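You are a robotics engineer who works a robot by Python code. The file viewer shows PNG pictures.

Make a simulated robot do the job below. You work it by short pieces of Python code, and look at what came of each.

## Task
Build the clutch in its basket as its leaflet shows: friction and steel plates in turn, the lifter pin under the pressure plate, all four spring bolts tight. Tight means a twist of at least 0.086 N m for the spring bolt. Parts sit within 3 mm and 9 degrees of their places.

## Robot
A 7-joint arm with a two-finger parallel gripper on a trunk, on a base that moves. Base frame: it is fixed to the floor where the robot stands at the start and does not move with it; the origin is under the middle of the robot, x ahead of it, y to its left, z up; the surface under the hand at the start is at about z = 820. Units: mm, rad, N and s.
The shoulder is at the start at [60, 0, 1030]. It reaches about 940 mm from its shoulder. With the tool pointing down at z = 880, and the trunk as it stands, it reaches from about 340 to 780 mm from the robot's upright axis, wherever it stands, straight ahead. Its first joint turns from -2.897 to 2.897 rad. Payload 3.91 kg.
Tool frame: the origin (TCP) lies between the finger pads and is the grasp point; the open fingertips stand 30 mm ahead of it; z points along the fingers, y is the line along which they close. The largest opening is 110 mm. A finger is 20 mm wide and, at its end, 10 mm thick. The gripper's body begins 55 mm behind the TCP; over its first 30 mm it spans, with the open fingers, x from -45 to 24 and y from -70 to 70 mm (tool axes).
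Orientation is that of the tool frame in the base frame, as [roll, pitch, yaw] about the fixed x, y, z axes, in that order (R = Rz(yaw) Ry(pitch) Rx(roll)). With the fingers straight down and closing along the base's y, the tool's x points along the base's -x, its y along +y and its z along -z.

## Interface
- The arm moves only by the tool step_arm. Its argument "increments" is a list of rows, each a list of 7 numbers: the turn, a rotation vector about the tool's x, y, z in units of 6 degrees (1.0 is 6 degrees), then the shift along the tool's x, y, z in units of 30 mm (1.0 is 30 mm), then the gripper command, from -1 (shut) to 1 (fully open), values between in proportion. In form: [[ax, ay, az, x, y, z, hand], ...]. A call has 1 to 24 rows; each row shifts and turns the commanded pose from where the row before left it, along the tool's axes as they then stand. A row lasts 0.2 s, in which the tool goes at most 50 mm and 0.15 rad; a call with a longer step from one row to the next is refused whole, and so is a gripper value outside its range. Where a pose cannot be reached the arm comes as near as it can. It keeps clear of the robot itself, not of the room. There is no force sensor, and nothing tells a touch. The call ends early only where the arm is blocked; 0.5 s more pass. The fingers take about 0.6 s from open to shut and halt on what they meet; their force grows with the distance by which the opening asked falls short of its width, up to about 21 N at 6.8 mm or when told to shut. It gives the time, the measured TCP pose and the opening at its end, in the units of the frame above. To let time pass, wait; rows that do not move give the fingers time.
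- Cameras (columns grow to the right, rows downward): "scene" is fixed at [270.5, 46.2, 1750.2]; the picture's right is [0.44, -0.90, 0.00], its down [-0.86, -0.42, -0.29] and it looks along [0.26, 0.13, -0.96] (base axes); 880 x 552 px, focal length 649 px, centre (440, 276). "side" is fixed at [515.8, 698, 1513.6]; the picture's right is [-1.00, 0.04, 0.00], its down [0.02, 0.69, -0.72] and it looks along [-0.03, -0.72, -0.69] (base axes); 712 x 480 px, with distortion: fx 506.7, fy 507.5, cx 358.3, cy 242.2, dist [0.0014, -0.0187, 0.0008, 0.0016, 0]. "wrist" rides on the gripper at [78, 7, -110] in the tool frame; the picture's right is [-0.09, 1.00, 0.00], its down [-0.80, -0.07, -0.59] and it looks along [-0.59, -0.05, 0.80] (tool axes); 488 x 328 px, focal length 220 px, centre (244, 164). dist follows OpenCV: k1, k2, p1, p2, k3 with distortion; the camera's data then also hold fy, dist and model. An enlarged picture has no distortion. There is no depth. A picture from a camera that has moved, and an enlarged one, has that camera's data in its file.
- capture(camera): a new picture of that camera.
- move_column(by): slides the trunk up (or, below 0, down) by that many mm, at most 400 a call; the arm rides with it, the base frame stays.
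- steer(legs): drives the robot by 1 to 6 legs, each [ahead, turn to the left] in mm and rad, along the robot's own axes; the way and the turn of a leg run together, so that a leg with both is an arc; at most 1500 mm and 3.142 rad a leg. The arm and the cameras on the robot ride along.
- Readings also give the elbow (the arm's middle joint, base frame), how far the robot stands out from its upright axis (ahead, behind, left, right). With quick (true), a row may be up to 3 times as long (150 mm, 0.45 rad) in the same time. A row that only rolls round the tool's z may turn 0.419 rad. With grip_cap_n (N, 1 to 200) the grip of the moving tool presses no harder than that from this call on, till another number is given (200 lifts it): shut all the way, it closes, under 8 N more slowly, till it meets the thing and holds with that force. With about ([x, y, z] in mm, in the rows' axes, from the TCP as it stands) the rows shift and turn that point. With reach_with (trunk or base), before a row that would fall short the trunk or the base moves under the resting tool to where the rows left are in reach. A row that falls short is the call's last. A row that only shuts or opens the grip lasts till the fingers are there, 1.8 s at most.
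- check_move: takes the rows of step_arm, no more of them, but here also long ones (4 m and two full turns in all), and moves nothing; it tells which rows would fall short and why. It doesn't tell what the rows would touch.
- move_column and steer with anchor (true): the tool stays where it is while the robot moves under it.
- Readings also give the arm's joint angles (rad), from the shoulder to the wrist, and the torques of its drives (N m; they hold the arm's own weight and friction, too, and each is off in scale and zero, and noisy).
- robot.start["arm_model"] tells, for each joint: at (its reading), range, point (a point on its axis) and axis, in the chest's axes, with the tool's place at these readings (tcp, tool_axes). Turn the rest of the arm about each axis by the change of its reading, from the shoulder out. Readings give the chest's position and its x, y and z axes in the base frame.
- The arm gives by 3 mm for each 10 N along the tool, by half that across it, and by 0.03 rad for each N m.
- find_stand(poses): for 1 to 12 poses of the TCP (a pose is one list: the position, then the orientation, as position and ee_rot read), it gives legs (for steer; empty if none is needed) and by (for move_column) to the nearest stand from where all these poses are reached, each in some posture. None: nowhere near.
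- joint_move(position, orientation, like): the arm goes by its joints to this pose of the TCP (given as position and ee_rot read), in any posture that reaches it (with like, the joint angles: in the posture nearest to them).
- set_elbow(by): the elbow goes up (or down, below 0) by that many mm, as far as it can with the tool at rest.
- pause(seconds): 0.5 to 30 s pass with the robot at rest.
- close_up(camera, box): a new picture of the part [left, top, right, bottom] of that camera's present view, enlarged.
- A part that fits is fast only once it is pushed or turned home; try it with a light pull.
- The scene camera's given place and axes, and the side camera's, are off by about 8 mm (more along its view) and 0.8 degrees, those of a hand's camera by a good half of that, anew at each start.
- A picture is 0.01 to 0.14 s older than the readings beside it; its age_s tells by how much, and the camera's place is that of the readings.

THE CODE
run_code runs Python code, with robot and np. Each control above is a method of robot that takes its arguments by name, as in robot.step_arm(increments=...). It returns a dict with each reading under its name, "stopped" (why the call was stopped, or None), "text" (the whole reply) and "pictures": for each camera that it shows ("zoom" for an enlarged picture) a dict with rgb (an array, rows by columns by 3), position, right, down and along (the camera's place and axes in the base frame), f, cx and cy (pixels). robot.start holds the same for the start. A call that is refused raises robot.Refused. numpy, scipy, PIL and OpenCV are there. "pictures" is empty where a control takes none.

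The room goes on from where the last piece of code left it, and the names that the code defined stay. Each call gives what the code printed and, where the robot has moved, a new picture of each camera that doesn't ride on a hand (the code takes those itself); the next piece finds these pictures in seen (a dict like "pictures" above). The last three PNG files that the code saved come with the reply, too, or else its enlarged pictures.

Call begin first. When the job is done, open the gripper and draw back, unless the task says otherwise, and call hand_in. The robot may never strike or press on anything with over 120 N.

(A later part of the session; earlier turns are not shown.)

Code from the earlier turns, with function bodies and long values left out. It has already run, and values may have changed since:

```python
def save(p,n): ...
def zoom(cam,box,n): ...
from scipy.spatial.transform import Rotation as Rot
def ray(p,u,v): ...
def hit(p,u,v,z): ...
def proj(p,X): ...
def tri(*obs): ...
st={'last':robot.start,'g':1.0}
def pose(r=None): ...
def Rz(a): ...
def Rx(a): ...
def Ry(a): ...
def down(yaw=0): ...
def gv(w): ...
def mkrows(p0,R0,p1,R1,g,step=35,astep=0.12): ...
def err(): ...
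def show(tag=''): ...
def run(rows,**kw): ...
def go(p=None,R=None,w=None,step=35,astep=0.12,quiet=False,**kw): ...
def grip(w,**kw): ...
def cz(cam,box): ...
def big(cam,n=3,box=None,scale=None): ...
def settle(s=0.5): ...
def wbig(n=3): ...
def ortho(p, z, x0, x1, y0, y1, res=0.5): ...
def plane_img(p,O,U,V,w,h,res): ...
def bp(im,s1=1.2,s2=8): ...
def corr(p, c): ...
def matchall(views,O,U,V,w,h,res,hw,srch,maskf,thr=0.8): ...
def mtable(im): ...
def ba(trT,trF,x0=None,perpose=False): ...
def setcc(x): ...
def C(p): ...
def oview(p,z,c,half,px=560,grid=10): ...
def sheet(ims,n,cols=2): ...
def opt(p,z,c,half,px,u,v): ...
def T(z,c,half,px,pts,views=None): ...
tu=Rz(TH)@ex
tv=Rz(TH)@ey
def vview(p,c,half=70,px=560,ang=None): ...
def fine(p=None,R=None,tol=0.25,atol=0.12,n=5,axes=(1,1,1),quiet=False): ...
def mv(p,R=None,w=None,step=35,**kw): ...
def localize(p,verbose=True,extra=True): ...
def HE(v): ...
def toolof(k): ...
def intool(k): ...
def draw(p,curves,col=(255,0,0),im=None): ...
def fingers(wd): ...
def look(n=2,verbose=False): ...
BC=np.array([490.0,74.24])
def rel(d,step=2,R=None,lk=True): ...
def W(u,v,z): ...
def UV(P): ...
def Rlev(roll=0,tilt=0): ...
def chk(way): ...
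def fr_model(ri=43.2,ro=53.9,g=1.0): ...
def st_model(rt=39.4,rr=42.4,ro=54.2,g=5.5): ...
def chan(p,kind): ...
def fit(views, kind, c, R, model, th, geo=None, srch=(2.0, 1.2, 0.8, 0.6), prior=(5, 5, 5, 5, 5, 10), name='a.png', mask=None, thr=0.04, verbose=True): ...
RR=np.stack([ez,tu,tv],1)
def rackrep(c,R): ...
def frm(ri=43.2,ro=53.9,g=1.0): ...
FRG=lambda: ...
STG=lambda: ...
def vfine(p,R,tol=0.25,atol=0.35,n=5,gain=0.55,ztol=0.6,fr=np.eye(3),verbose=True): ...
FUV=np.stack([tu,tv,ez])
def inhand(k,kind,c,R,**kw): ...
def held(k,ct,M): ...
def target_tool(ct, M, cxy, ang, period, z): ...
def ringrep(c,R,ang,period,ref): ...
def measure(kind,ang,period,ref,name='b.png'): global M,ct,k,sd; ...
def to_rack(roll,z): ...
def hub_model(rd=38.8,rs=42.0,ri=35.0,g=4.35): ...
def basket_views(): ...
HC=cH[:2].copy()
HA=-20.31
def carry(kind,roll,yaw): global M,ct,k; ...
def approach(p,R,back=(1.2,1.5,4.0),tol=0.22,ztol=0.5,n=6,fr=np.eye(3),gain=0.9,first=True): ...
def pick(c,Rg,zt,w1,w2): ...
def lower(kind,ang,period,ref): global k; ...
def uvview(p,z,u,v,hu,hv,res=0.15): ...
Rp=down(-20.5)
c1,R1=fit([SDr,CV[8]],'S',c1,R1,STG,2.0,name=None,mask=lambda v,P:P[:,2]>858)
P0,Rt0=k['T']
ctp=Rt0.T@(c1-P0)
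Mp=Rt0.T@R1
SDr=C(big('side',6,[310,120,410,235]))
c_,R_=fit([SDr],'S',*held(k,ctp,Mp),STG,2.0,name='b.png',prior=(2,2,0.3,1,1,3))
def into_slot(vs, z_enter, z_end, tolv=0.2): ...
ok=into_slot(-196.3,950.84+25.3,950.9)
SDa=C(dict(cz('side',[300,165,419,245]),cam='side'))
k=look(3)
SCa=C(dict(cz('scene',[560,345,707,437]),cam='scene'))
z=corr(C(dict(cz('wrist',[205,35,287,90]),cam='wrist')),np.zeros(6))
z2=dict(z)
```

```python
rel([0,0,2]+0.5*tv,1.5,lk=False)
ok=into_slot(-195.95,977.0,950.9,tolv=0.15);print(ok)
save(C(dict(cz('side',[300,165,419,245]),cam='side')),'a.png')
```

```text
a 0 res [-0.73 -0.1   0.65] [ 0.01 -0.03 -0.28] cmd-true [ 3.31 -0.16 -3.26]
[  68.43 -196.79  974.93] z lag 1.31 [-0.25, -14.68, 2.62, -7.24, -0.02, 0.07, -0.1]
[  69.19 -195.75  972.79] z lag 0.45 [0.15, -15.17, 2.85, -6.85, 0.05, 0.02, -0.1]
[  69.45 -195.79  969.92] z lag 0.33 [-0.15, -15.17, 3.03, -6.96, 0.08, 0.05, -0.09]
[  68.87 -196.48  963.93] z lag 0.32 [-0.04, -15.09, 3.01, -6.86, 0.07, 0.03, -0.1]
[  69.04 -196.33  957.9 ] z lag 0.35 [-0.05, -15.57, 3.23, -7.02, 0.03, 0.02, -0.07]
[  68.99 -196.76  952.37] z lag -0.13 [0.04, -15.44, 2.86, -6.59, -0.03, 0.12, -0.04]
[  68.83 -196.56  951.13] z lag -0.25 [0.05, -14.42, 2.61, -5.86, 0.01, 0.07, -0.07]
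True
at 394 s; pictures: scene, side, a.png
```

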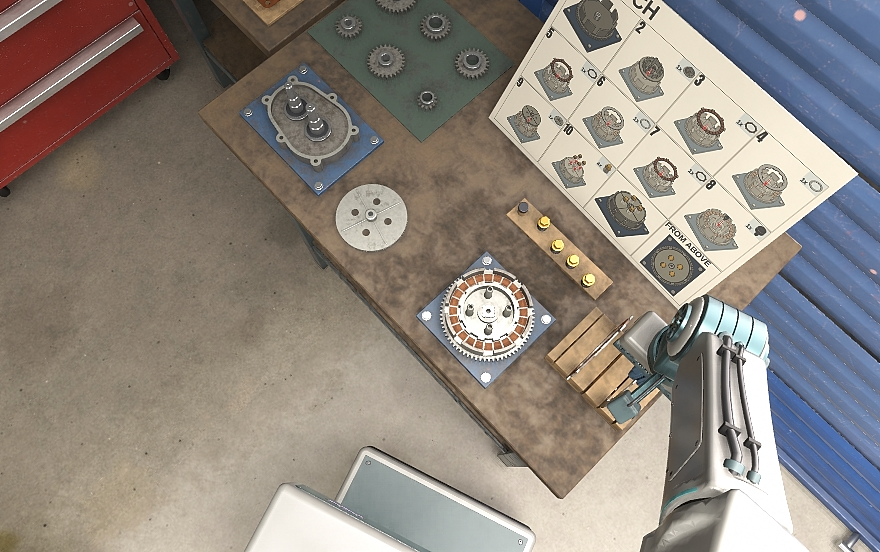

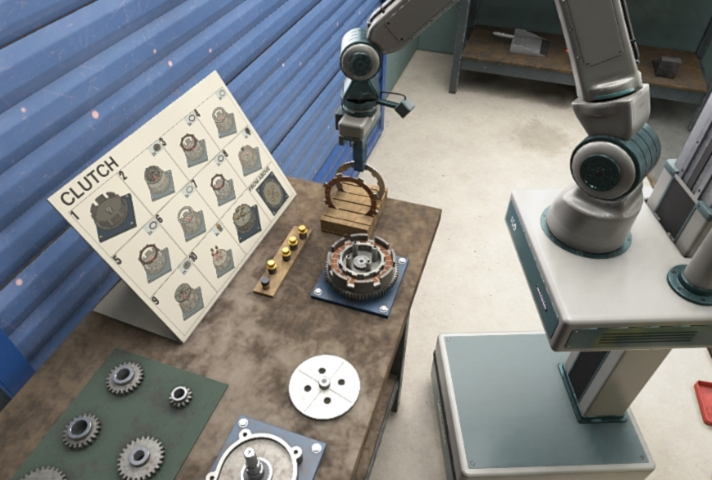

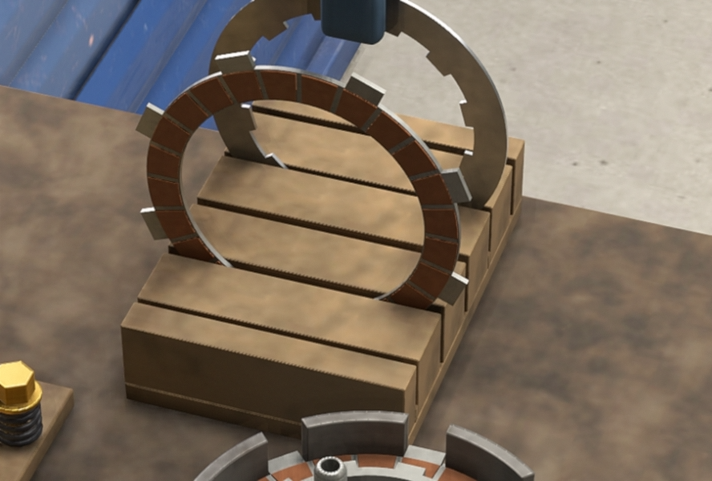

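```python
rel([0,0,-0.3]+0.2*tv,1,lk=False)
grip(18);settle(1)
go(st['p']+[0,0,42],step=8,quiet=True)
go(st['p']+56*tv,step=15,quiet=True)
settle();k=look(3);SDr=C(big('side',6,[310,140,410,240]))
c2,R2=fit([SDr],'F',W(69.7,-140.25,886.7),RR@Rz(22.5),FRG,3.0,name=None,mask=lambda v,P:P[:,2]>858,prior=(2,2,0.3,1,1,3));rackrep(c2,R2)
print(UV(k['T'][0]))
go(st['p']+W(69.7,-140.25,955.3)-k['T'][0],step=6,quiet=True)
k=approach(W(69.7,-140.25,955),Rp,back=(0,0,4),tol=np.array([0.9,0.3]),ztol=0.8,fr=FUV,gain=0.6,n=8)
assert k['ok']
grip(0);settle();k=look();P0,Rt0=k['T'];print(UV(P0));z0=P0[2]
ctp=Rt0.T@(c2-P0);Mp=Rt0.T@R2
go(st['p']+[0,0,38],step=5,quiet=True)
go(st['p']-27.9*tv,step=8,quiet=True)
settle();k=look(3);print(UV(k['T'][0]))
z=C(dict(cz('wrist',[205,25,287,135]),cam='wrist'))
for kk in('position','right','down','along'): z[kk]=k[kk]
sheet([z['rgb'],draw(z,[[W(20,v,854.2),W(120,v,854.2)] for v in(-168.2-1.9,-168.2+1.9)])],'a.png')
```

```text
grip t 395.1 pos [486.3, -135.0, 949.7] err [-2.48 -0.43  2.39] [ 0.16  0.   -0.16] w 17.9 q [ 0.79  0.42  0.58  1.98 -0.3   0.83  0.33] stop None
fit n [204] inl 204 med 0.052 d [ 1.04 -1.21  1.88 -0.06  0.07  0.01]
centre uvz [  68.98 -138.37  888.12] normal [0. 0. 1.] spin 22.509261984225468
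[  69.24 -139.8   991.24]
 a 0 res [ 0.55 -0.09  0.42] [ 0.09 -0.05 -0.2 ] cmd-true [ 2.19 -0.12 -2.05]
grip t 404.0 pos [508.0, -81.5, 956.5] err [-0.67  1.19  3.13] [ 0.05  0.04 -0.16] w 1.7 q [ 0.67  0.43  0.61  1.95 -0.32  0.86  0.46] stop None
[  70.39 -140.54  956.2 ]
[  70.73 -168.92  994.79]
at 408 s; pictures: scene, side, a.png
```

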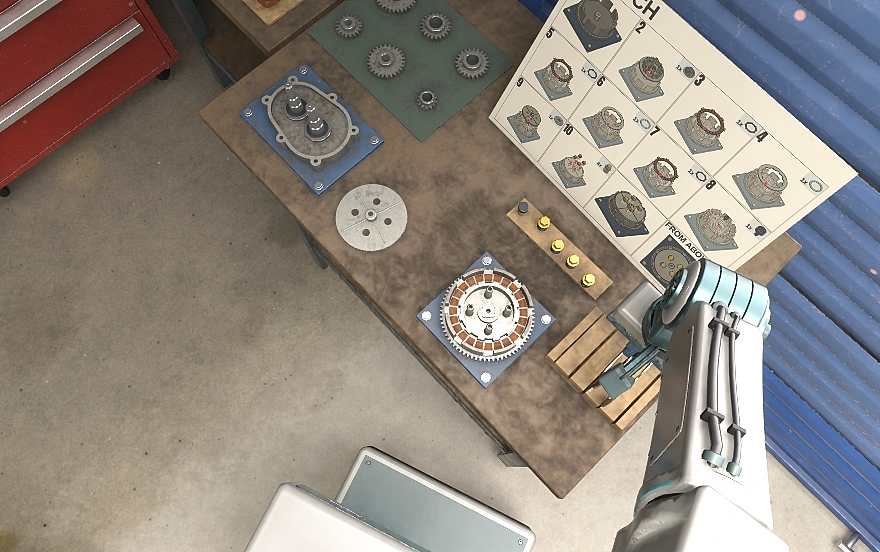

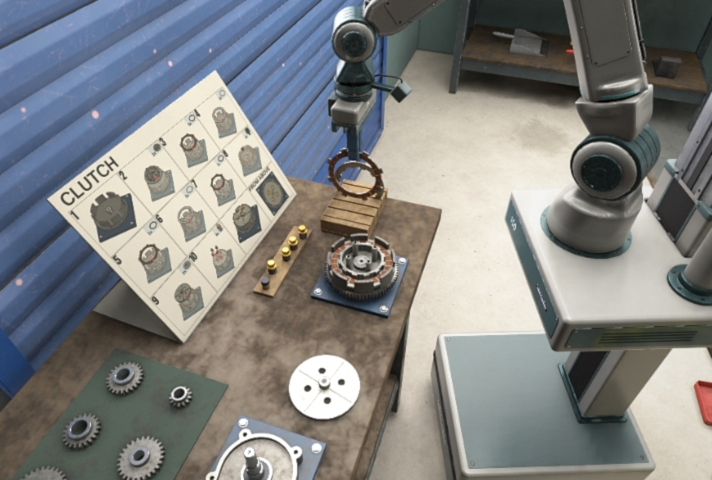

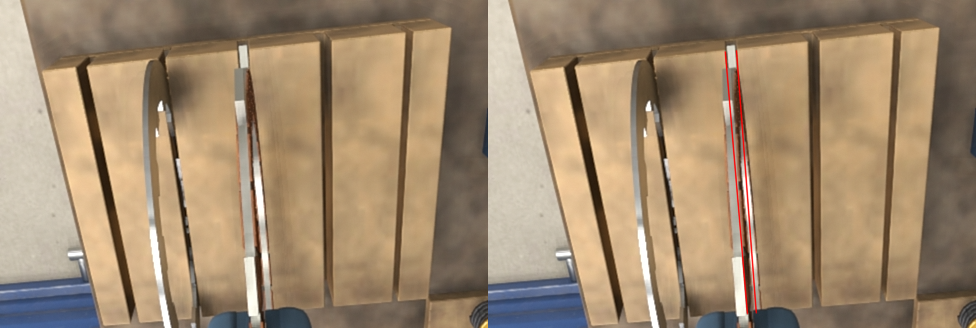

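```python
def wz(k,box):
    z=C(dict(cz('wrist',box),cam='wrist'))
    for kk in('position','right','down','along'): z[kk]=k[kk]
    return z
z=big('wrist',6,[215,25,275,140])
for kk in('position','right','down','along'): z[kk]=k[kk]
SDr=C(big('side',6,[310,130,410,235]));SCr=C(big('scene',6,[560,330,690,420]))
cc=W(70.4,-167.5,925.3)
c_,R_=fit([SDr,z,SCr],'F',cc,Rot.from_rotvec(np.radians(1.5)*tu).as_matrix()@RR@Rz(22.5),FRG,3.0,name='b.png',srch=(2,1.2,0.8));rackrep(c_,R_)
sheet([z['rgb'],draw(z,[[W(20,v,854.2),W(120,v,854.2)] for v in(-168.2-1.9,-168.2+1.9)])],'a.png')
```

```text
fit n [262, 51, 45] inl 318 med 0.084 d [ 0.27 -0.62  0.11  0.89 -0.09 -0.  ]
centre uvz [  69.93 -167.4   925.79] normal [ 0.03 -0.02  1.  ] spin 22.505138710667982
at 408 s; pictures: b.png, a.png
```

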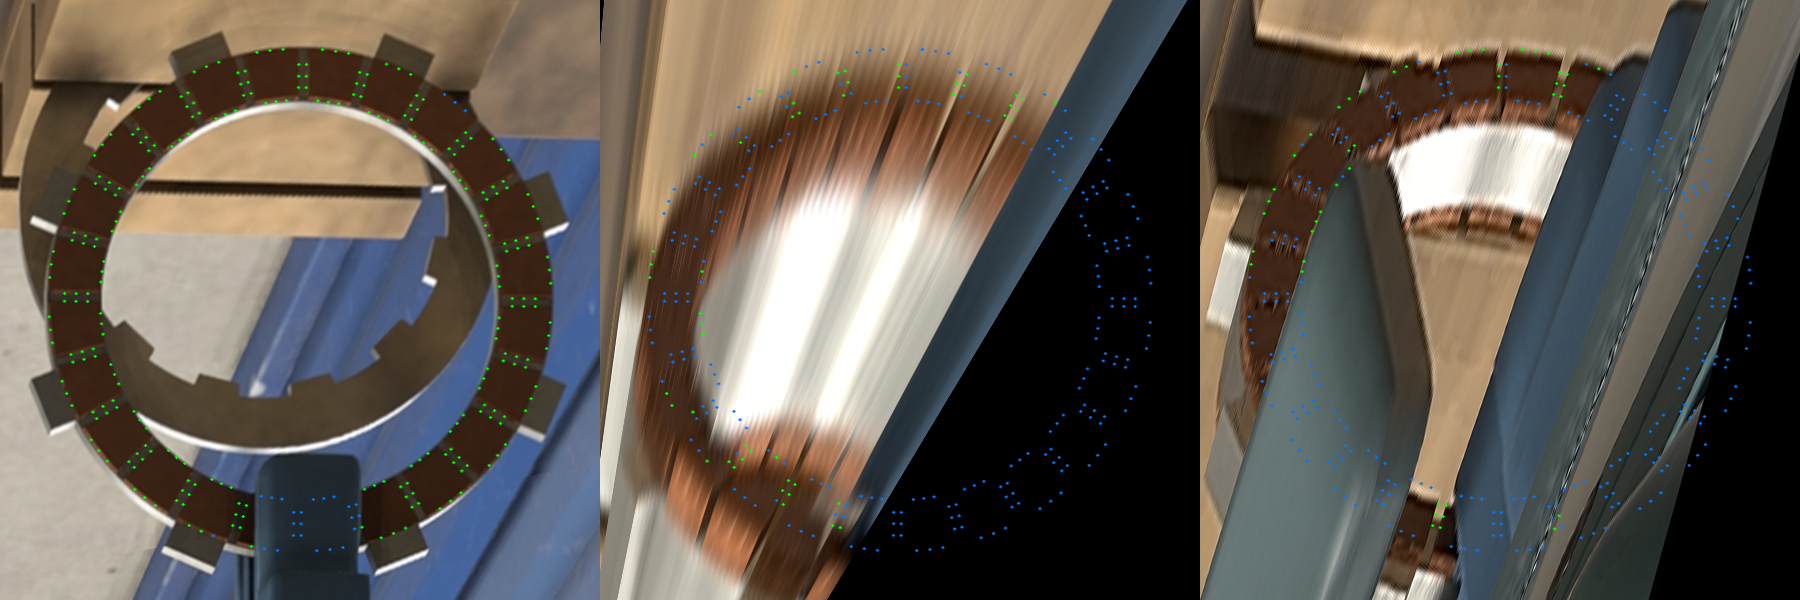

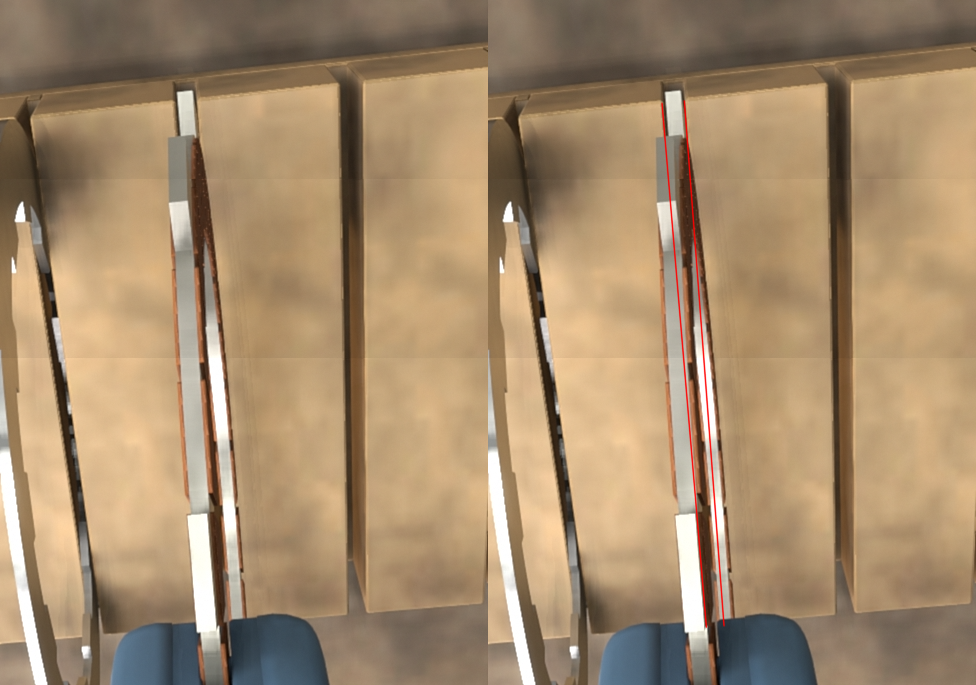

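```python
P,Rt=k['T'];ctp=Rt.T@(c_-P);Mp=Rt.T@R_
Rq=(RR@Rz(22.5))@Mp.T;pq=W(69.7,-168.2,917.5)-Rq@ctp
go(st['p']+pq-P,Rq@Rt.T@st['R'],step=3,quiet=True)
def footcheck():
    global k,c_,R_
    settle();k=look(3)
    z=big('wrist',6,[215,25,275,140])
    for kk in('position','right','down','along'): z[kk]=k[kk]
    SDr=C(big('side',6,[310,130,410,235]));SCr=C(big('scene',6,[560,330,690,420]))
    c_,R_=fit([SDr,z,SCr],'F',*held(k,ctp,Mp),FRG,3.0,name=None,srch=(2,1.2,0.8));rackrep(c_,R_);n=R_[:,2]
    print('tool',UV(k['T'][0]),'pred',UV(held(k,ctp,Mp)[0]),'foot v',UV(c_)[1]+56*n[2],'yaw',np.degrees(n@tu))
    sheet([z['rgb'],draw(z,[[W(20,v,854.2),W(120,v,854.2)] for v in(-168.2-1.9,-168.2+1.9)])],'a.png')
footcheck()
```

```text
fit n [266, 50, 16] inl 315 med 0.066 d [-0.04  0.09 -0.01  0.24  0.27  0.03]
centre uvz [  69.02 -167.71  917.37] normal [ 0.   -0.01  1.  ] spin 22.44387548578081
tool [  69.65 -167.02  986.45] pred [  68.95 -167.7   917.44] foot v -167.4548416936008 yaw -0.43739062530702644
at 410 s; pictures: scene, side, a.png
```

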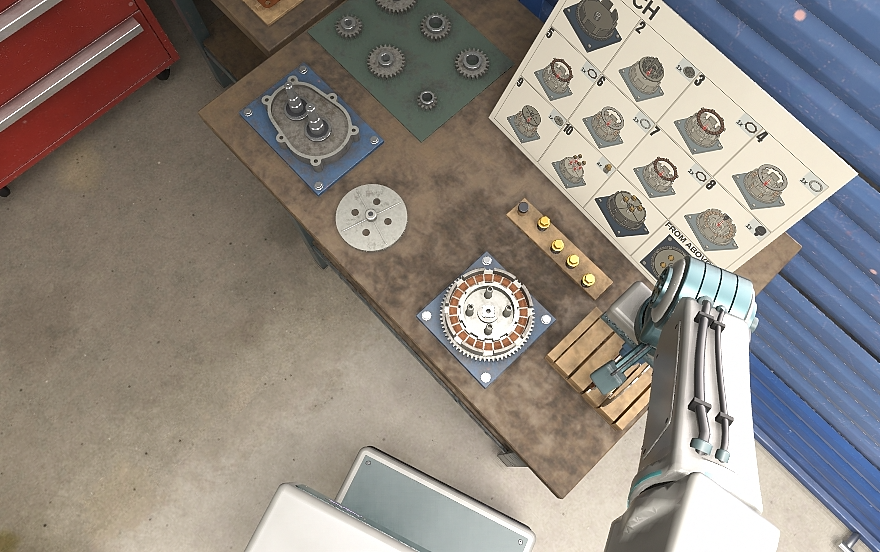

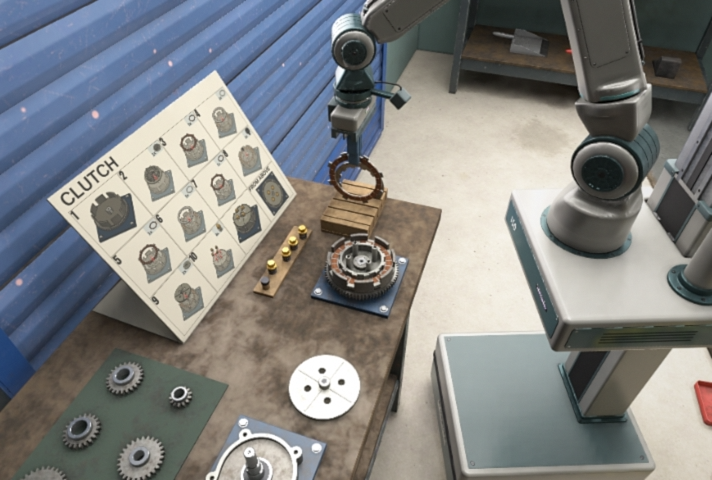

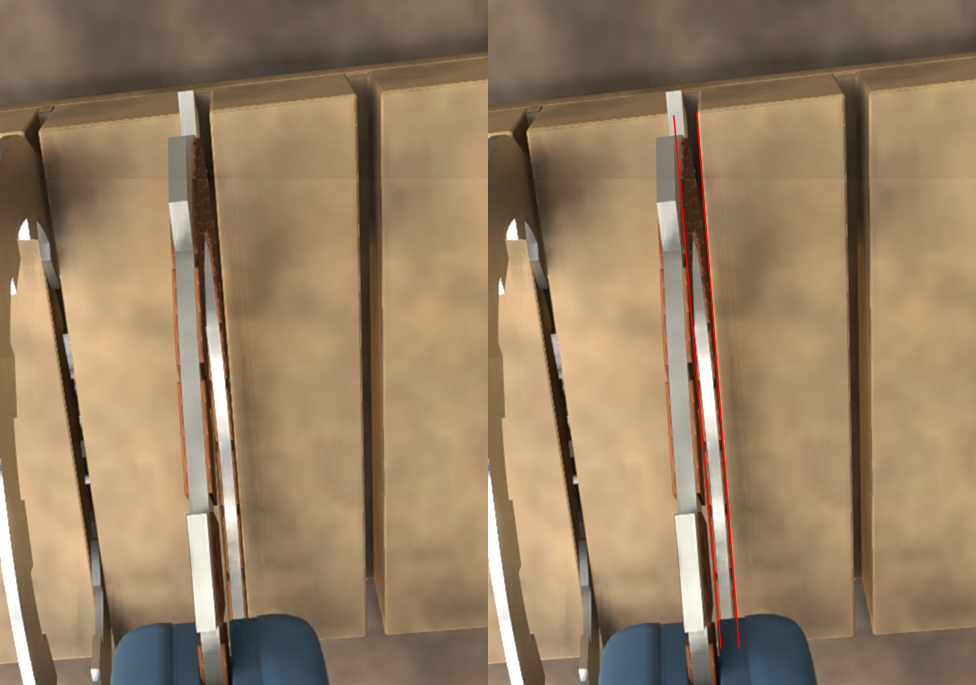

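```python
Rp_old=Rp;Rp=Rz(-0.35)@k['T'][1]
go(st['p']-0.6*tv,Rz(-0.35)@st['R'],quiet=True)
def into_slot2(u,vs,z_enter,z_end,tolv=0.2):
    settle();P=look()['T'][0]
    go(st['p']+[0,0,z_enter+2.0-P[2]],step=3,quiet=True)
    k=approach(W(u,vs,z_enter+1.8),Rp,back=(0,0,4),tol=np.array([0.9,tolv]),ztol=1.0,fr=FUV,gain=0.6,n=8)
    if not k['ok']: return False
    e0=(st['p']-k['T'][0])[2]
    while True:
        z=k['T'][0][2]
        if z<z_end+0.5: return True
        d=min(3 if z>z_enter-7 else 6,z-z_end-0.1)
        go(st['p']+[0,0,-d],step=1.5,quiet=True);settle();k=look();e=(st['p']-k['T'][0])[2]
        print(UV(k['T'][0]),'z lag',round(e-e0,2),st['last']['joint torques'])
        if e-e0<-1.5: return k['T'][0][2]<z_end+1.2
ok=into_slot2(70.3,-167.6,981.5,955.7);print(ok)
save(C(dict(cz('side',[300,165,419,245]),cam='side')),'a.png')
```

```text
a 0 res [-1.62 -1.3   0.12] [ 0.01 -0.   -0.15] cmd-true [ 3.54  1.24 -3.26]
 a 1 res [ 0.46 -0.36 -0.52] [-0.08  0.01 -0.2 ] cmd-true [ 2.43  1.08 -2.7 ]
 a 2 res [-0.08  0.21  0.31] [ 0.03  0.04 -0.16] cmd-true [ 2.69  0.73 -3.22]
 a 3 res [ 0.62 -0.35  0.55] [-0.07 -0.03 -0.21] cmd-true [ 2.04  1.16 -3.64]
 a 4 res [ 0.73 -0.27  0.31] [-0.08 -0.04 -0.2 ] cmd-true [ 1.56  1.3  -3.73]
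 a 5 res [-0.57 -0.24 -0.26] [-0.07 -0.04 -0.18] cmd-true [ 2.42  1.43 -3.35]
 a 6 res [-0.42 -0.31  0.33] [-0.06 -0.06 -0.17] cmd-true [ 2.61  1.65 -3.78]
 a 7 res [0.17 0.01 0.56] [-0.05 -0.01 -0.18] cmd-true [ 2.27  1.51 -4.22]
[  70.47 -167.58  981.11] z lag -0.25 [-0.09, -14.92, 3.08, -7.24, 0.02, 0.06, -0.07]
[  70.42 -167.72  978.29] z lag -0.43 [-0.23, -14.95, 3.2, -7.0, 0.02, 0.04, -0.06]
[  70.05 -168.66  974.25] z lag 0.62 [-0.47, -14.98, 3.01, -6.9, 0.0, 0.07, -0.09]
[  70.62 -168.14  968.96] z lag -0.1 [0.1, -14.95, 3.12, -6.98, 0.04, 0.01, -0.07]
[  70.52 -167.9   963.05] z lag -0.19 [-0.06, -15.5, 2.95, -6.81, 0.05, 0.1, -0.13]
[  69.73 -168.85  956.58] z lag 0.29 [0.39, -14.94, 2.48, -7.09, -0.18, 0.29, -0.06]
[  70.15 -168.49  955.84] z lag 0.24 [0.28, -15.01, 2.37, -6.16, -0.12, 0.19, -0.08]
True
at 438 s; pictures: scene, side, a.png
```

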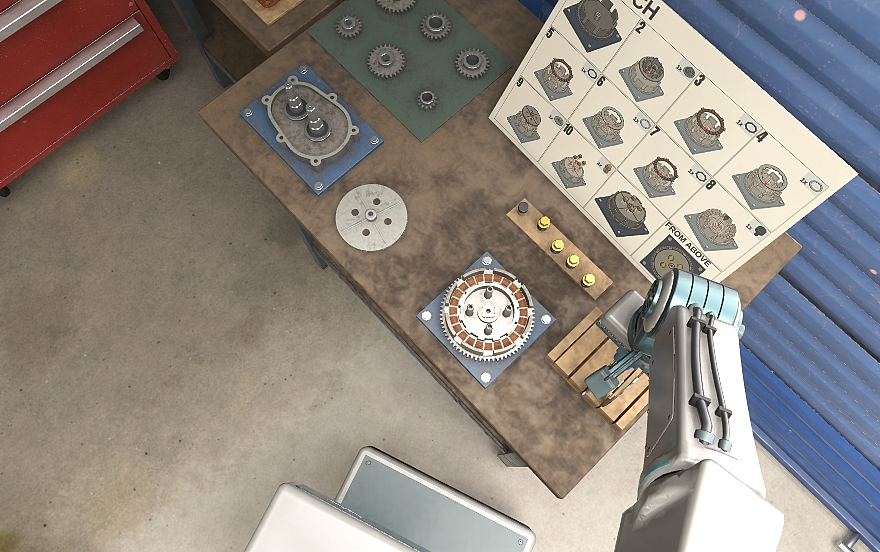

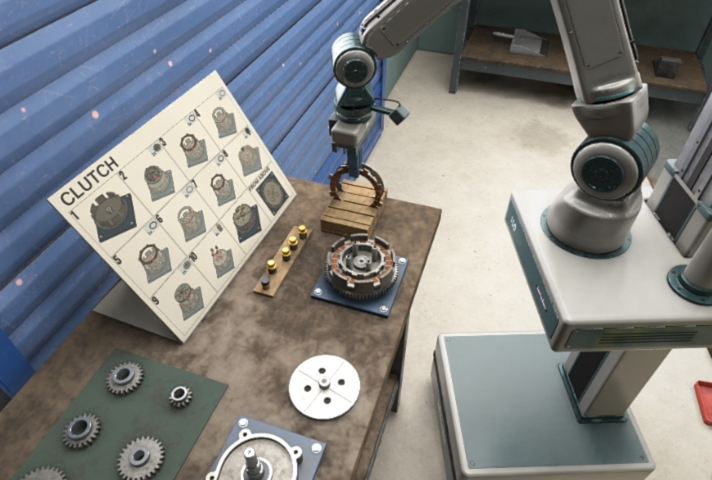

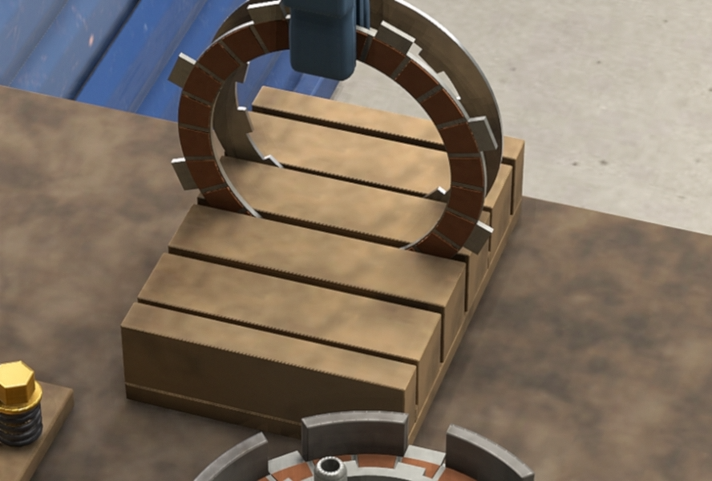

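```python
rel([0,0,-0.4]+0.4*tv,1,lk=False)
grip(18);settle(1)
go(st['p']+[0,0,42],step=8,quiet=True)
go(st['p']+[0,0,70],quiet=True)
def jm(p,R,like):
    r=robot.joint_move(position=[float(a) for a in p],orientation=Rot.from_matrix(R).as_euler('xyz').tolist(),like=like);st['last']=r
    if r['stopped']: print(r['text']);raise RuntimeError('stopped')
    st['p'],st['R']=np.array(p,float),R.copy();show('jm')
def to_rack2(roll,z):
    jm(W(68,-290,1080),down(-110.5),[0.17,0.27,-0.42,1.85,0.12,1.05,1.28])
    go(W(69,-290,1000),Rlev(0,45),w=46,quiet=True)
    go(W(69,-290,950),Rlev(roll),quiet=True)
    go(W(69.7,-280,z),Rlev(roll),step=20)
to_rack2(0,883)
go(W(69.7,-255,883),step=12)
settle();k=look(3,True);SDr=C(big('side',6,[310,140,410,240]));SCr=C(big('scene',6,[560,330,690,420]))
c4,R4=fit([k,SDr,SCr],'S',W(69.5,-196.3,882.7),RR,STG,2.0,name='b.png',mask=lambda v,P:P[:,2]>858);rackrep(c4,R4);print(np.degrees(RR.T@R4[:,2]))
sc,sd=basket_views()
cH,RH=fit([sc,sd],'S',[*HC,877.3],Rz(HA),lambda:hub_model(39.06,42.07,35.44,4.48),0,name=None,srch=(1.2,0.8,0.6,0.5));ringrep(cH,RH,-20.55,30,BC)
```

```text
grip t 439.5 pos [497.8, -107.3, 955.6] err [-2.31 -0.88  4.13] [-0.08  0.1  -0.1 ] w 17.7 q [ 0.7   0.42  0.58  1.96 -0.34  0.86  0.45] stop None
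jm t 445.2 pos [452.5, -221.7, 1079.8] err [ 0.37 -0.49 -0.2 ] [0.07 0.19 0.06] w 17.7 q [ 0.25  0.22 -0.31  1.78  0.07  1.15  1.35] stop None
 t 450.3 pos [457.9, -211.5, 883.5] err [0.67 0.94 0.5 ] [ 0.04 -0.21 -0.14] w 45.9 q [0.93 1.04 0.04 1.7  1.05 1.75 0.36] stop None
 t 451.3 pos [466.4, -188.3, 884.1] err [0.42 0.72 1.1 ] [ 0.03 -0.16 -0.31] w 45.9 q [0.9  1.02 0.06 1.75 1.08 1.71 0.35] stop None
localize n 73 rms 0.088 shift [ 1.81 -0.58  0.3 ] rot [-0.05 -0.01 -0.04]
fit n [65, 30, 47] inl 118 med 0.074 d [ 0.13  1.9  -0.22 -0.06 -0.11 -4.04]
centre uvz [  71.4  -196.52  882.83] normal [-0.  0.  1.] spin -4.039619635673383
[-0.11  0.07 57.3 ]
fit n [113, 101] inl 210 med 0.043 d [-0.01 -0.   -0.05  0.07  0.01  0.  ]
ring centre [489.6   73.79 877.25] off [-0.4  -0.45] turn off 0.24 tilt [-0.01 -0.07]
at 452 s; pictures: scene, side, b.png
```

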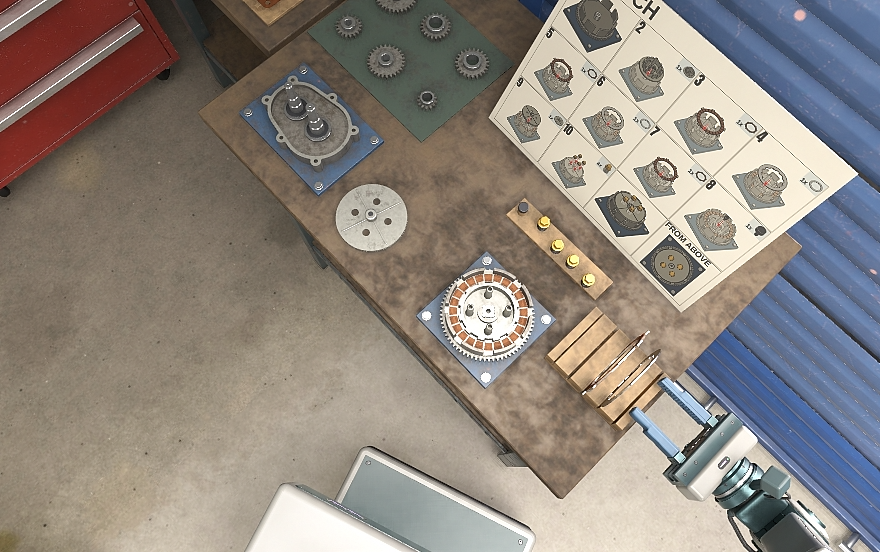

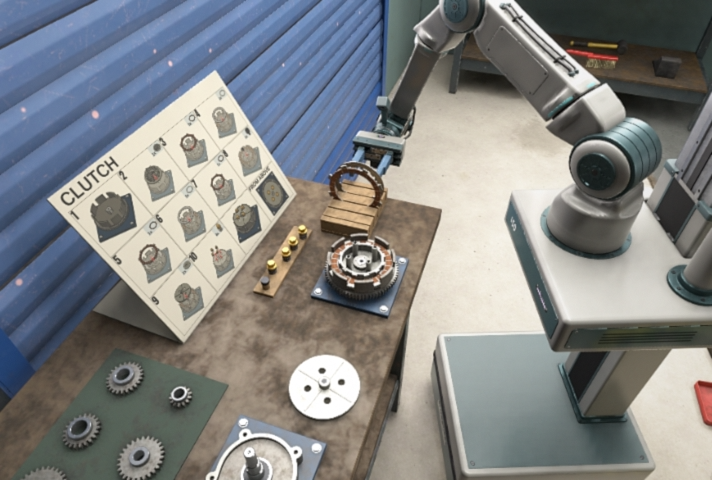

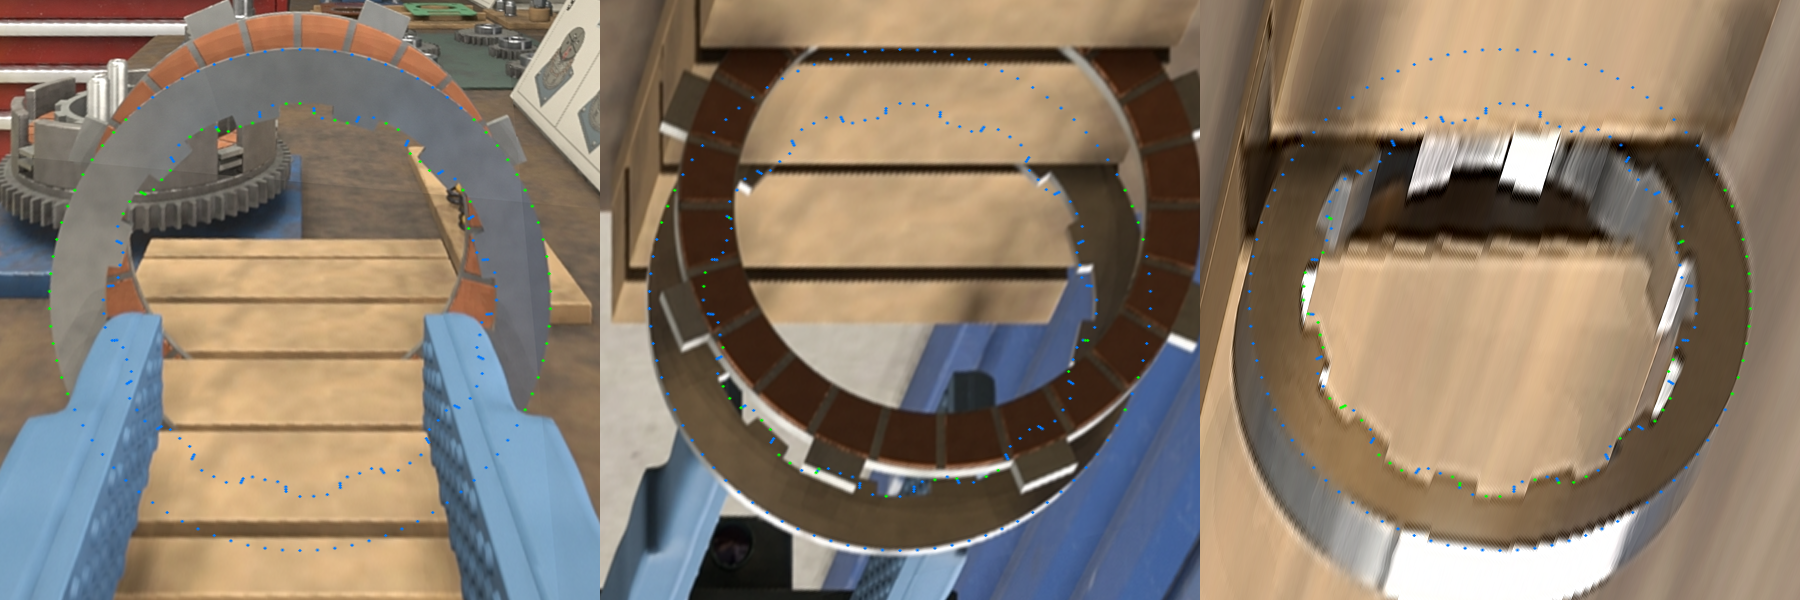

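```python
c4,R4=fit([k,SDr,SCr],'S',c4,RR@Rz(1.5),STG,2.0,name='b.png',mask=lambda v,P:P[:,2]>858,srch=(1.2,0.8,0.6));rackrep(c4,R4)
sp=np.degrees(np.arctan2((RR.T@R4)[1,0],(RR.T@R4)[0,0]))
assert 0<sp<3
pick(c4,Rlev(sp),26.5,53,65)
k=look(3);ct,M=inhand(k,'S',c4,R4,name='a.png',srch=(1.2,0.8,0.6))
```

```text
fit n [81, 41, 46] inl 152 med 0.07 d [-0.05  0.01  0.01 -0.07 -0.03  0.27]
centre uvz [  71.41 -196.51  882.78] normal [-0.  0.  1.] spin 1.7706853134212277
 a 0 res [ 0.86  0.22 -0.91] [-0.02  0.01  0.05] cmd-true [0.07 0.13 0.91]
 a 1 res [-0.81 -0.39 -0.37] [-0.03 -0.02  0.14] cmd-true [0.96 0.54 1.19]
 a 2 res [-0.32 -0.4   0.16] [-0.03 -0.02  0.13] cmd-true [1.21 0.91 1.  ]
 a 3 res [0.94 0.49 0.65] [-0.01  0.09  0.13] cmd-true [0.23 0.38 0.36]
 a 4 res [-0.81 -0.28  0.17] [-0.06  0.    0.1 ] cmd-true [1.14 0.71 0.25]
 a 5 res [-0.07 -0.24 -0.11] [-0.05 -0.    0.11] cmd-true [1.13 0.92 0.38]
grip t 467.9 pos [477.8, -159.3, 882.1] err [-2.22  0.09 -0.95] [0.03 0.1  0.09] w 52.7 q [0.86 1.01 0.08 1.79 1.12 1.66 0.37] stop None
grip t 473.1 pos [477.8, -159.4, 882.0] err [-2.22 -0.01 -1.05] [0.03 0.04 0.09] w 58.0 q [0.86 1.01 0.08 1.79 1.12 1.66 0.37] stop None
fit n [76] inl 68 med 0.08 d [ 0.44 -0.13 -0.25 -0.01  0.46 -0.15]
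in tool: centre [ 0.63 -0.28 26.41] normal(deg) [0.47 0.2 ] spin -0.17807247764995532
at 475 s; pictures: scene, side, b.png, a.png
```

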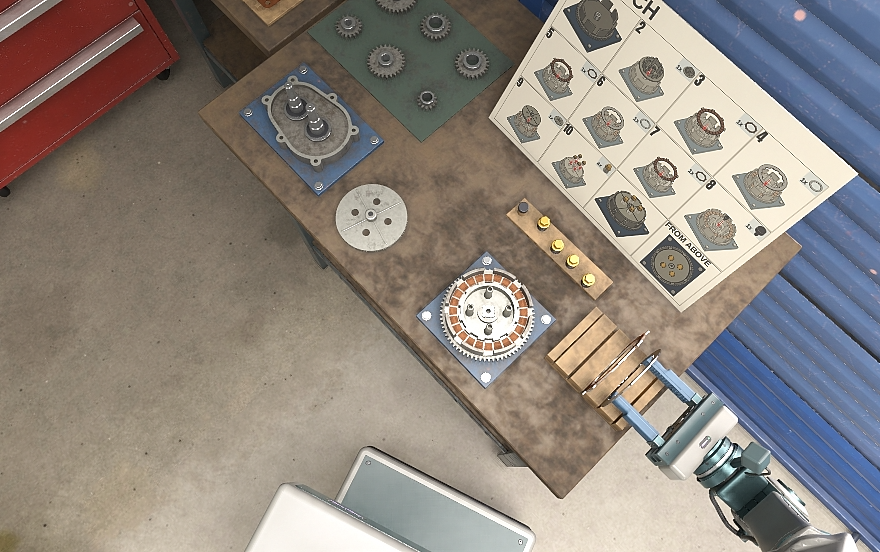

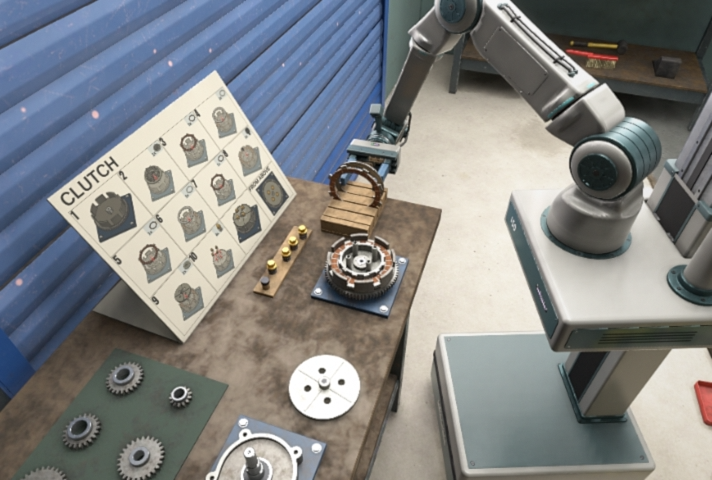

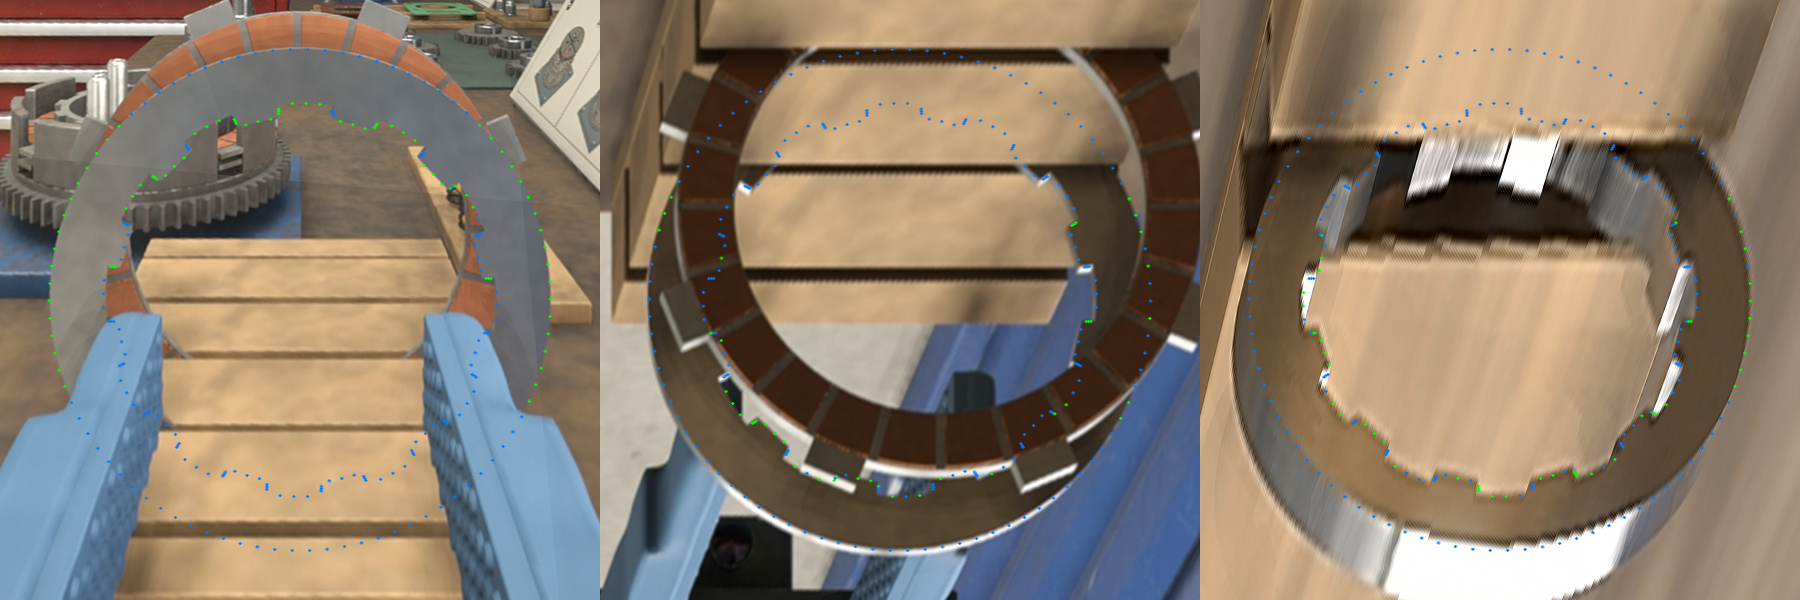

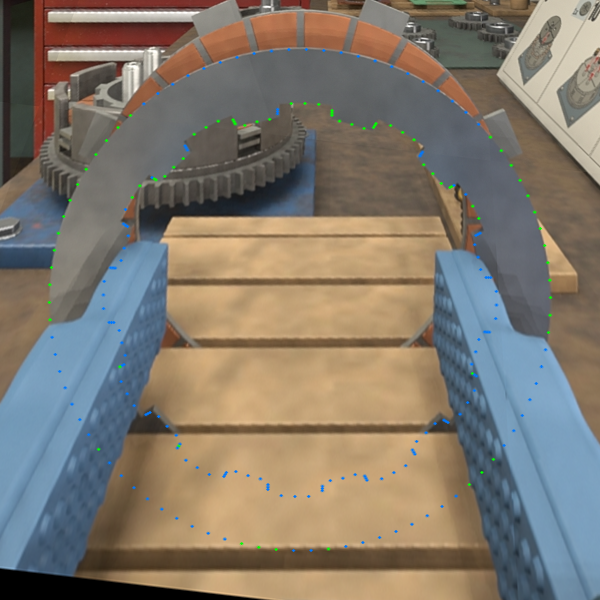

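```python
carry('S',0,-20.3)
measure('S',HA,30,HC,name=None)
def lower(kind,ang,period,ref):
    global k
    pT,RT=target_tool(ct,M,ref,ang,period,913)
    go(pT+[1.0,-1.2,0],RT,step=8,quiet=True)
    k=vfine(pT,RT,tol=0.5,atol=0.3,ztol=1.0)
    pT[2]=907.9
    st_cmd=st['p']+(pT-k['T'][0])*[0,0,1]
    go(st_cmd+[0,0,0.4],step=1.5,quiet=True)
    k=approach(pT,RT,gain=0.65,n=10)
    measure(kind,ang,period,ref)
lower('S',HA,30,HC)
```

```text
fit n [73] inl 64 med 0.073 d [ 0.02  0.11  0.25  0.45  0.98 -0.16]
in tool: centre [ 0.65 -0.17 26.66] normal(deg) [ 1.45 -0.25] spin -0.33884289102258586
fit n [106] inl 101 med 0.068 d [-0.04 -0.09 -0.48 -0.17 -1.15  0.28]
in tool: centre [ 0.6  -0.26 26.17] normal(deg) [ 0.3  -0.08] spin -0.059163594131911856
 t 496.0 pos [489.9, 74.1, 939.8] err [-0.1  -0.14 -0.2 ] [-0.18 -0.06  0.16] w 58.2 q [ 0.12  0.37  0.34  2.03 -0.18  0.77  0.69] stop None
fit n [105, 97] inl 174 med 0.125 d [-0.24 -0.03  0.27  0.02 -0.38 -0.04]
in tool: centre [ 0.35 -0.28 26.44] normal(deg) [-0.08 -0.1 ] spin -0.10094622345274022
ring centre [488.91  74.42 913.76] off [-0.7   0.64] turn off 0.14 tilt [-0.17  0.29]
tool [489.28  74.65 940.2 ]
 v 0 res [-0.6  -0.91 -0.35] [-0.2  -0.16  0.12] cmd-true [ 1.6  -0.29  0.35]
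 v 1 res [ 0.32 -0.39 -0.62] [-0.21 -0.19  0.12] cmd-true [ 1.01 -0.31  0.81]
 a 0 res [-0.04 -0.22  0.58] [-0.2  -0.18  0.13] cmd-true [ 1.37 -0.48  0.63]
 a 1 res [0.36 0.11 0.63] [-0.19 -0.17  0.13] cmd-true [ 0.99 -0.67  0.2 ]
 a 2 res [ 0.52 -0.8   0.6 ] [-0.19 -0.18  0.13] cmd-true [ 0.6   0.17 -0.18]
 a 3 res [0.11 0.36 0.59] [-0.19 -0.17  0.13] cmd-true [ 0.67 -0.47 -0.55]
 a 4 res [-0.5   0.19 -0.32] [-0.18 -0.16  0.13] cmd-true [ 1.21 -0.54 -0.02]
 a 5 res [ 0.43 -0.18  0.21] [-0.2  -0.19  0.13] cmd-true [ 0.6  -0.29 -0.35]
 a 6 res [-0.26 -0.28  0.09] [-0.19 -0.18  0.13] cmd-true [ 1.01 -0.07 -0.36]
 a 7 res [ 0.33 -0.03 -0.22] [-0.2  -0.17  0.13] cmd-true [ 0.6  -0.14 -0.11]
 a 8 res [-0.53  0.22 -0.09] [-0.19 -0.18  0.13] cmd-true [ 1.24 -0.37 -0.1 ]
 a 9 res [-0.12  0.92  0.63] [-0.2  -0.18  0.13] cmd-true [ 1.17 -1.21 -0.76]
fit n [105, 90] inl 153 med 0.117 d [ 0.05  0.07  0.06  0.11  0.07 -0.01]
in tool: centre [ 0.41 -0.22 26.5 ] normal(deg) [-0.01 -0.21] spin -0.10656135549118322
ring centre [489.58  74.68 882.03] off [-0.04  0.89] turn off 0.13 tilt [-0.09  0.38]
tool [489.97  74.82 908.53]
at 551 s; pictures: scene, side, b.png
```

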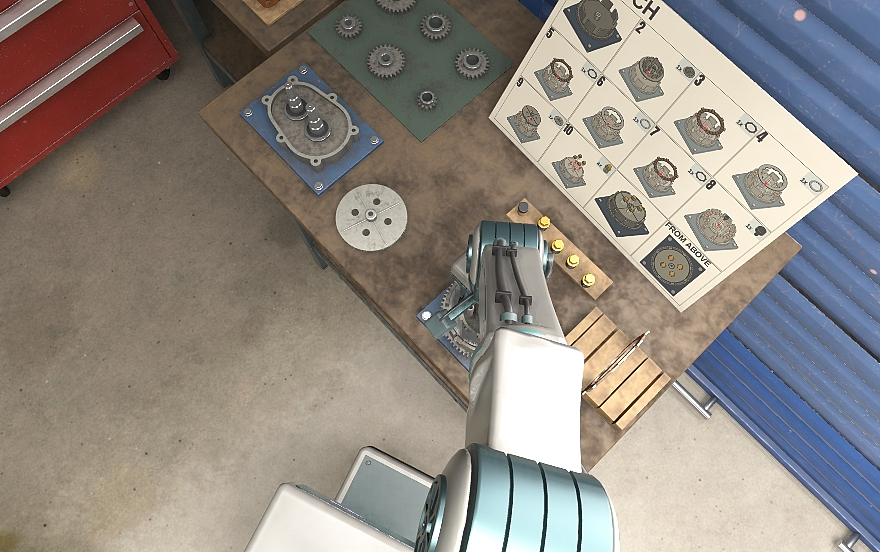

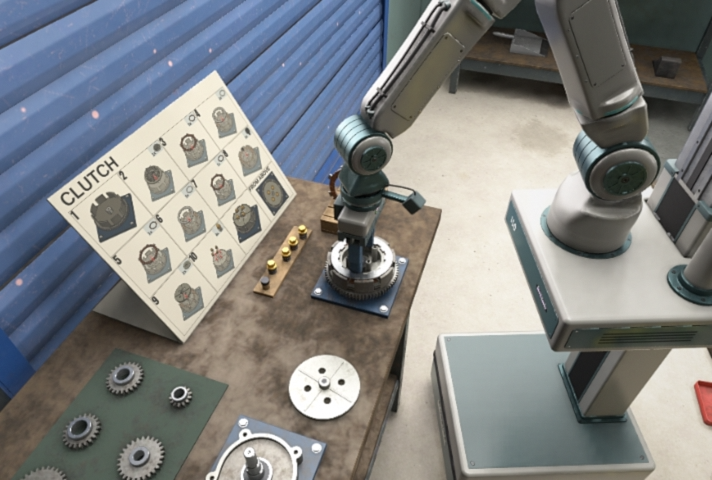

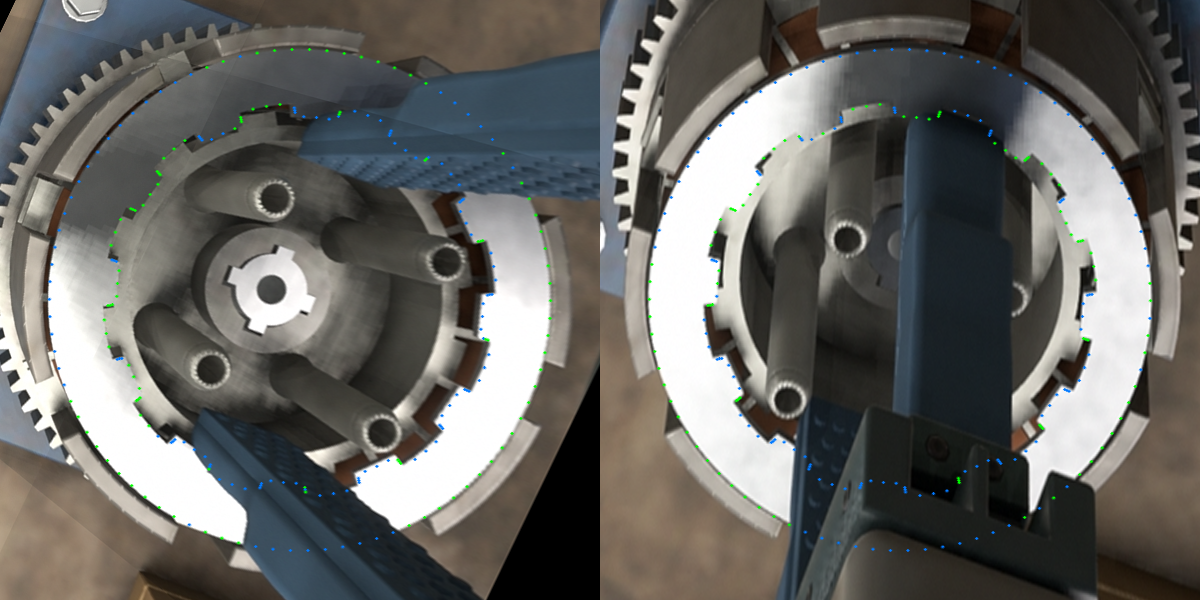

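```python
def approach(p,R,back=(1.2,1.5,4.0),tol=0.22,ztol=0.5,n=14,fr=np.eye(3),gain=None,first=True,verbose=True):
    p=np.array(p,float);back=np.array(back,float);cmd=st['p'].copy();offs=[]
    for i in range(n):
        if i or first:
            rows=mkrows(st['p'],st['R'],cmd+back,st['R'],st['g'],step=2.5)+[[0,0,0,0,0,0,st['g']]]*2+mkrows(cmd+back,st['R'],cmd,st['R'],st['g'],step=1.5)
            if not run(rows): raise RuntimeError('stopped')
            st['p']=cmd.copy()
        settle();k=look();P,Rm=k['T'];e=p-P;ee=fr@e
        if verbose: print(' a',i,'res',-ee,np.degrees(Rot.from_matrix(Rm@R.T).as_rotvec()),'cmd-true',fr@(cmd-P))
        if np.all(np.abs(ee[:2])<tol) and abs(ee[2])<ztol: k['ok']=True;return k
        if np.linalg.norm(e)>4: break
        offs.append(cmd-P);cmd=p+np.mean(offs[-5:],0)
    k['ok']=False;return k
pT,RT=target_tool(ct,M,HC,HA,30,907.9)
go(pT+[0.95,-0.35,-0.1],quiet=True)
k=approach(pT,RT,tol=0.24,ztol=0.6)
if k['ok']:
    grip(48);settle(1);go(st['p']+[0,0,30],step=8)
    settle();k=look(3);sd=C(big('side',6,[310,215,415,290]))
    cS,RS=fit([k,sd],'S',[*HC,868.7],Rz(HA),STG,2.0,name='a.png',srch=(1.2,0.8,0.6));ringrep(cS,RS,HA,30,HC)
```

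```text
a 0 res [-0.35  0.47  0.33] [-0.19 -0.16  0.13] cmd-true [ 1.3  -0.82 -0.43]
 a 1 res [ 0.37 -1.18 -0.19] [-0.18 -0.18  0.14] cmd-true [ 0.92  0.35 -0.24]
 a 2 res [-0.17  1.25  0.64] [-0.2  -0.17  0.13] cmd-true [ 1.28 -1.48 -0.97]
 a 3 res [-0.13 -0.69  0.66] [-0.17 -0.23  0.15] cmd-true [ 1.3   0.03 -1.2 ]
 a 4 res [-0.32  0.71  0.47] [-0.21 -0.2   0.13] cmd-true [ 1.52 -1.19 -1.18]
 a 5 res [-0.36 -0.27  0.39] [-0.2  -0.18  0.14] cmd-true [ 1.62 -0.35 -1.2 ]
 a 6 res [ 0.11  0.04 -0.11] [-0.2  -0.18  0.13] cmd-true [ 1.22 -0.57 -0.85]
grip t 582.6 pos [490.0, 73.3, 908.7] err [-1.4  -0.02  1.76] [-0.09 -0.15  0.09] w 48.1 q [ 0.1   0.43  0.33  2.05 -0.22  0.69  0.72] stop None
 t 584.9 pos [491.8, 72.8, 937.4] err [ 0.4  -0.52  0.46] [-0.2  -0.11  0.09] w 48.1 q [ 0.12  0.38  0.35  2.03 -0.19  0.76  0.69] stop None
fit n [87, 72] inl 133 med 0.099 d [ 0.22  0.12 -0.18 -0.17 -0.21  0.33]
ring centre [489.86  73.82 868.52] off [0.24 0.03] turn off 0.33 tilt [-0.14  0.23]
at 585 s; pictures: scene, side, a.png
```

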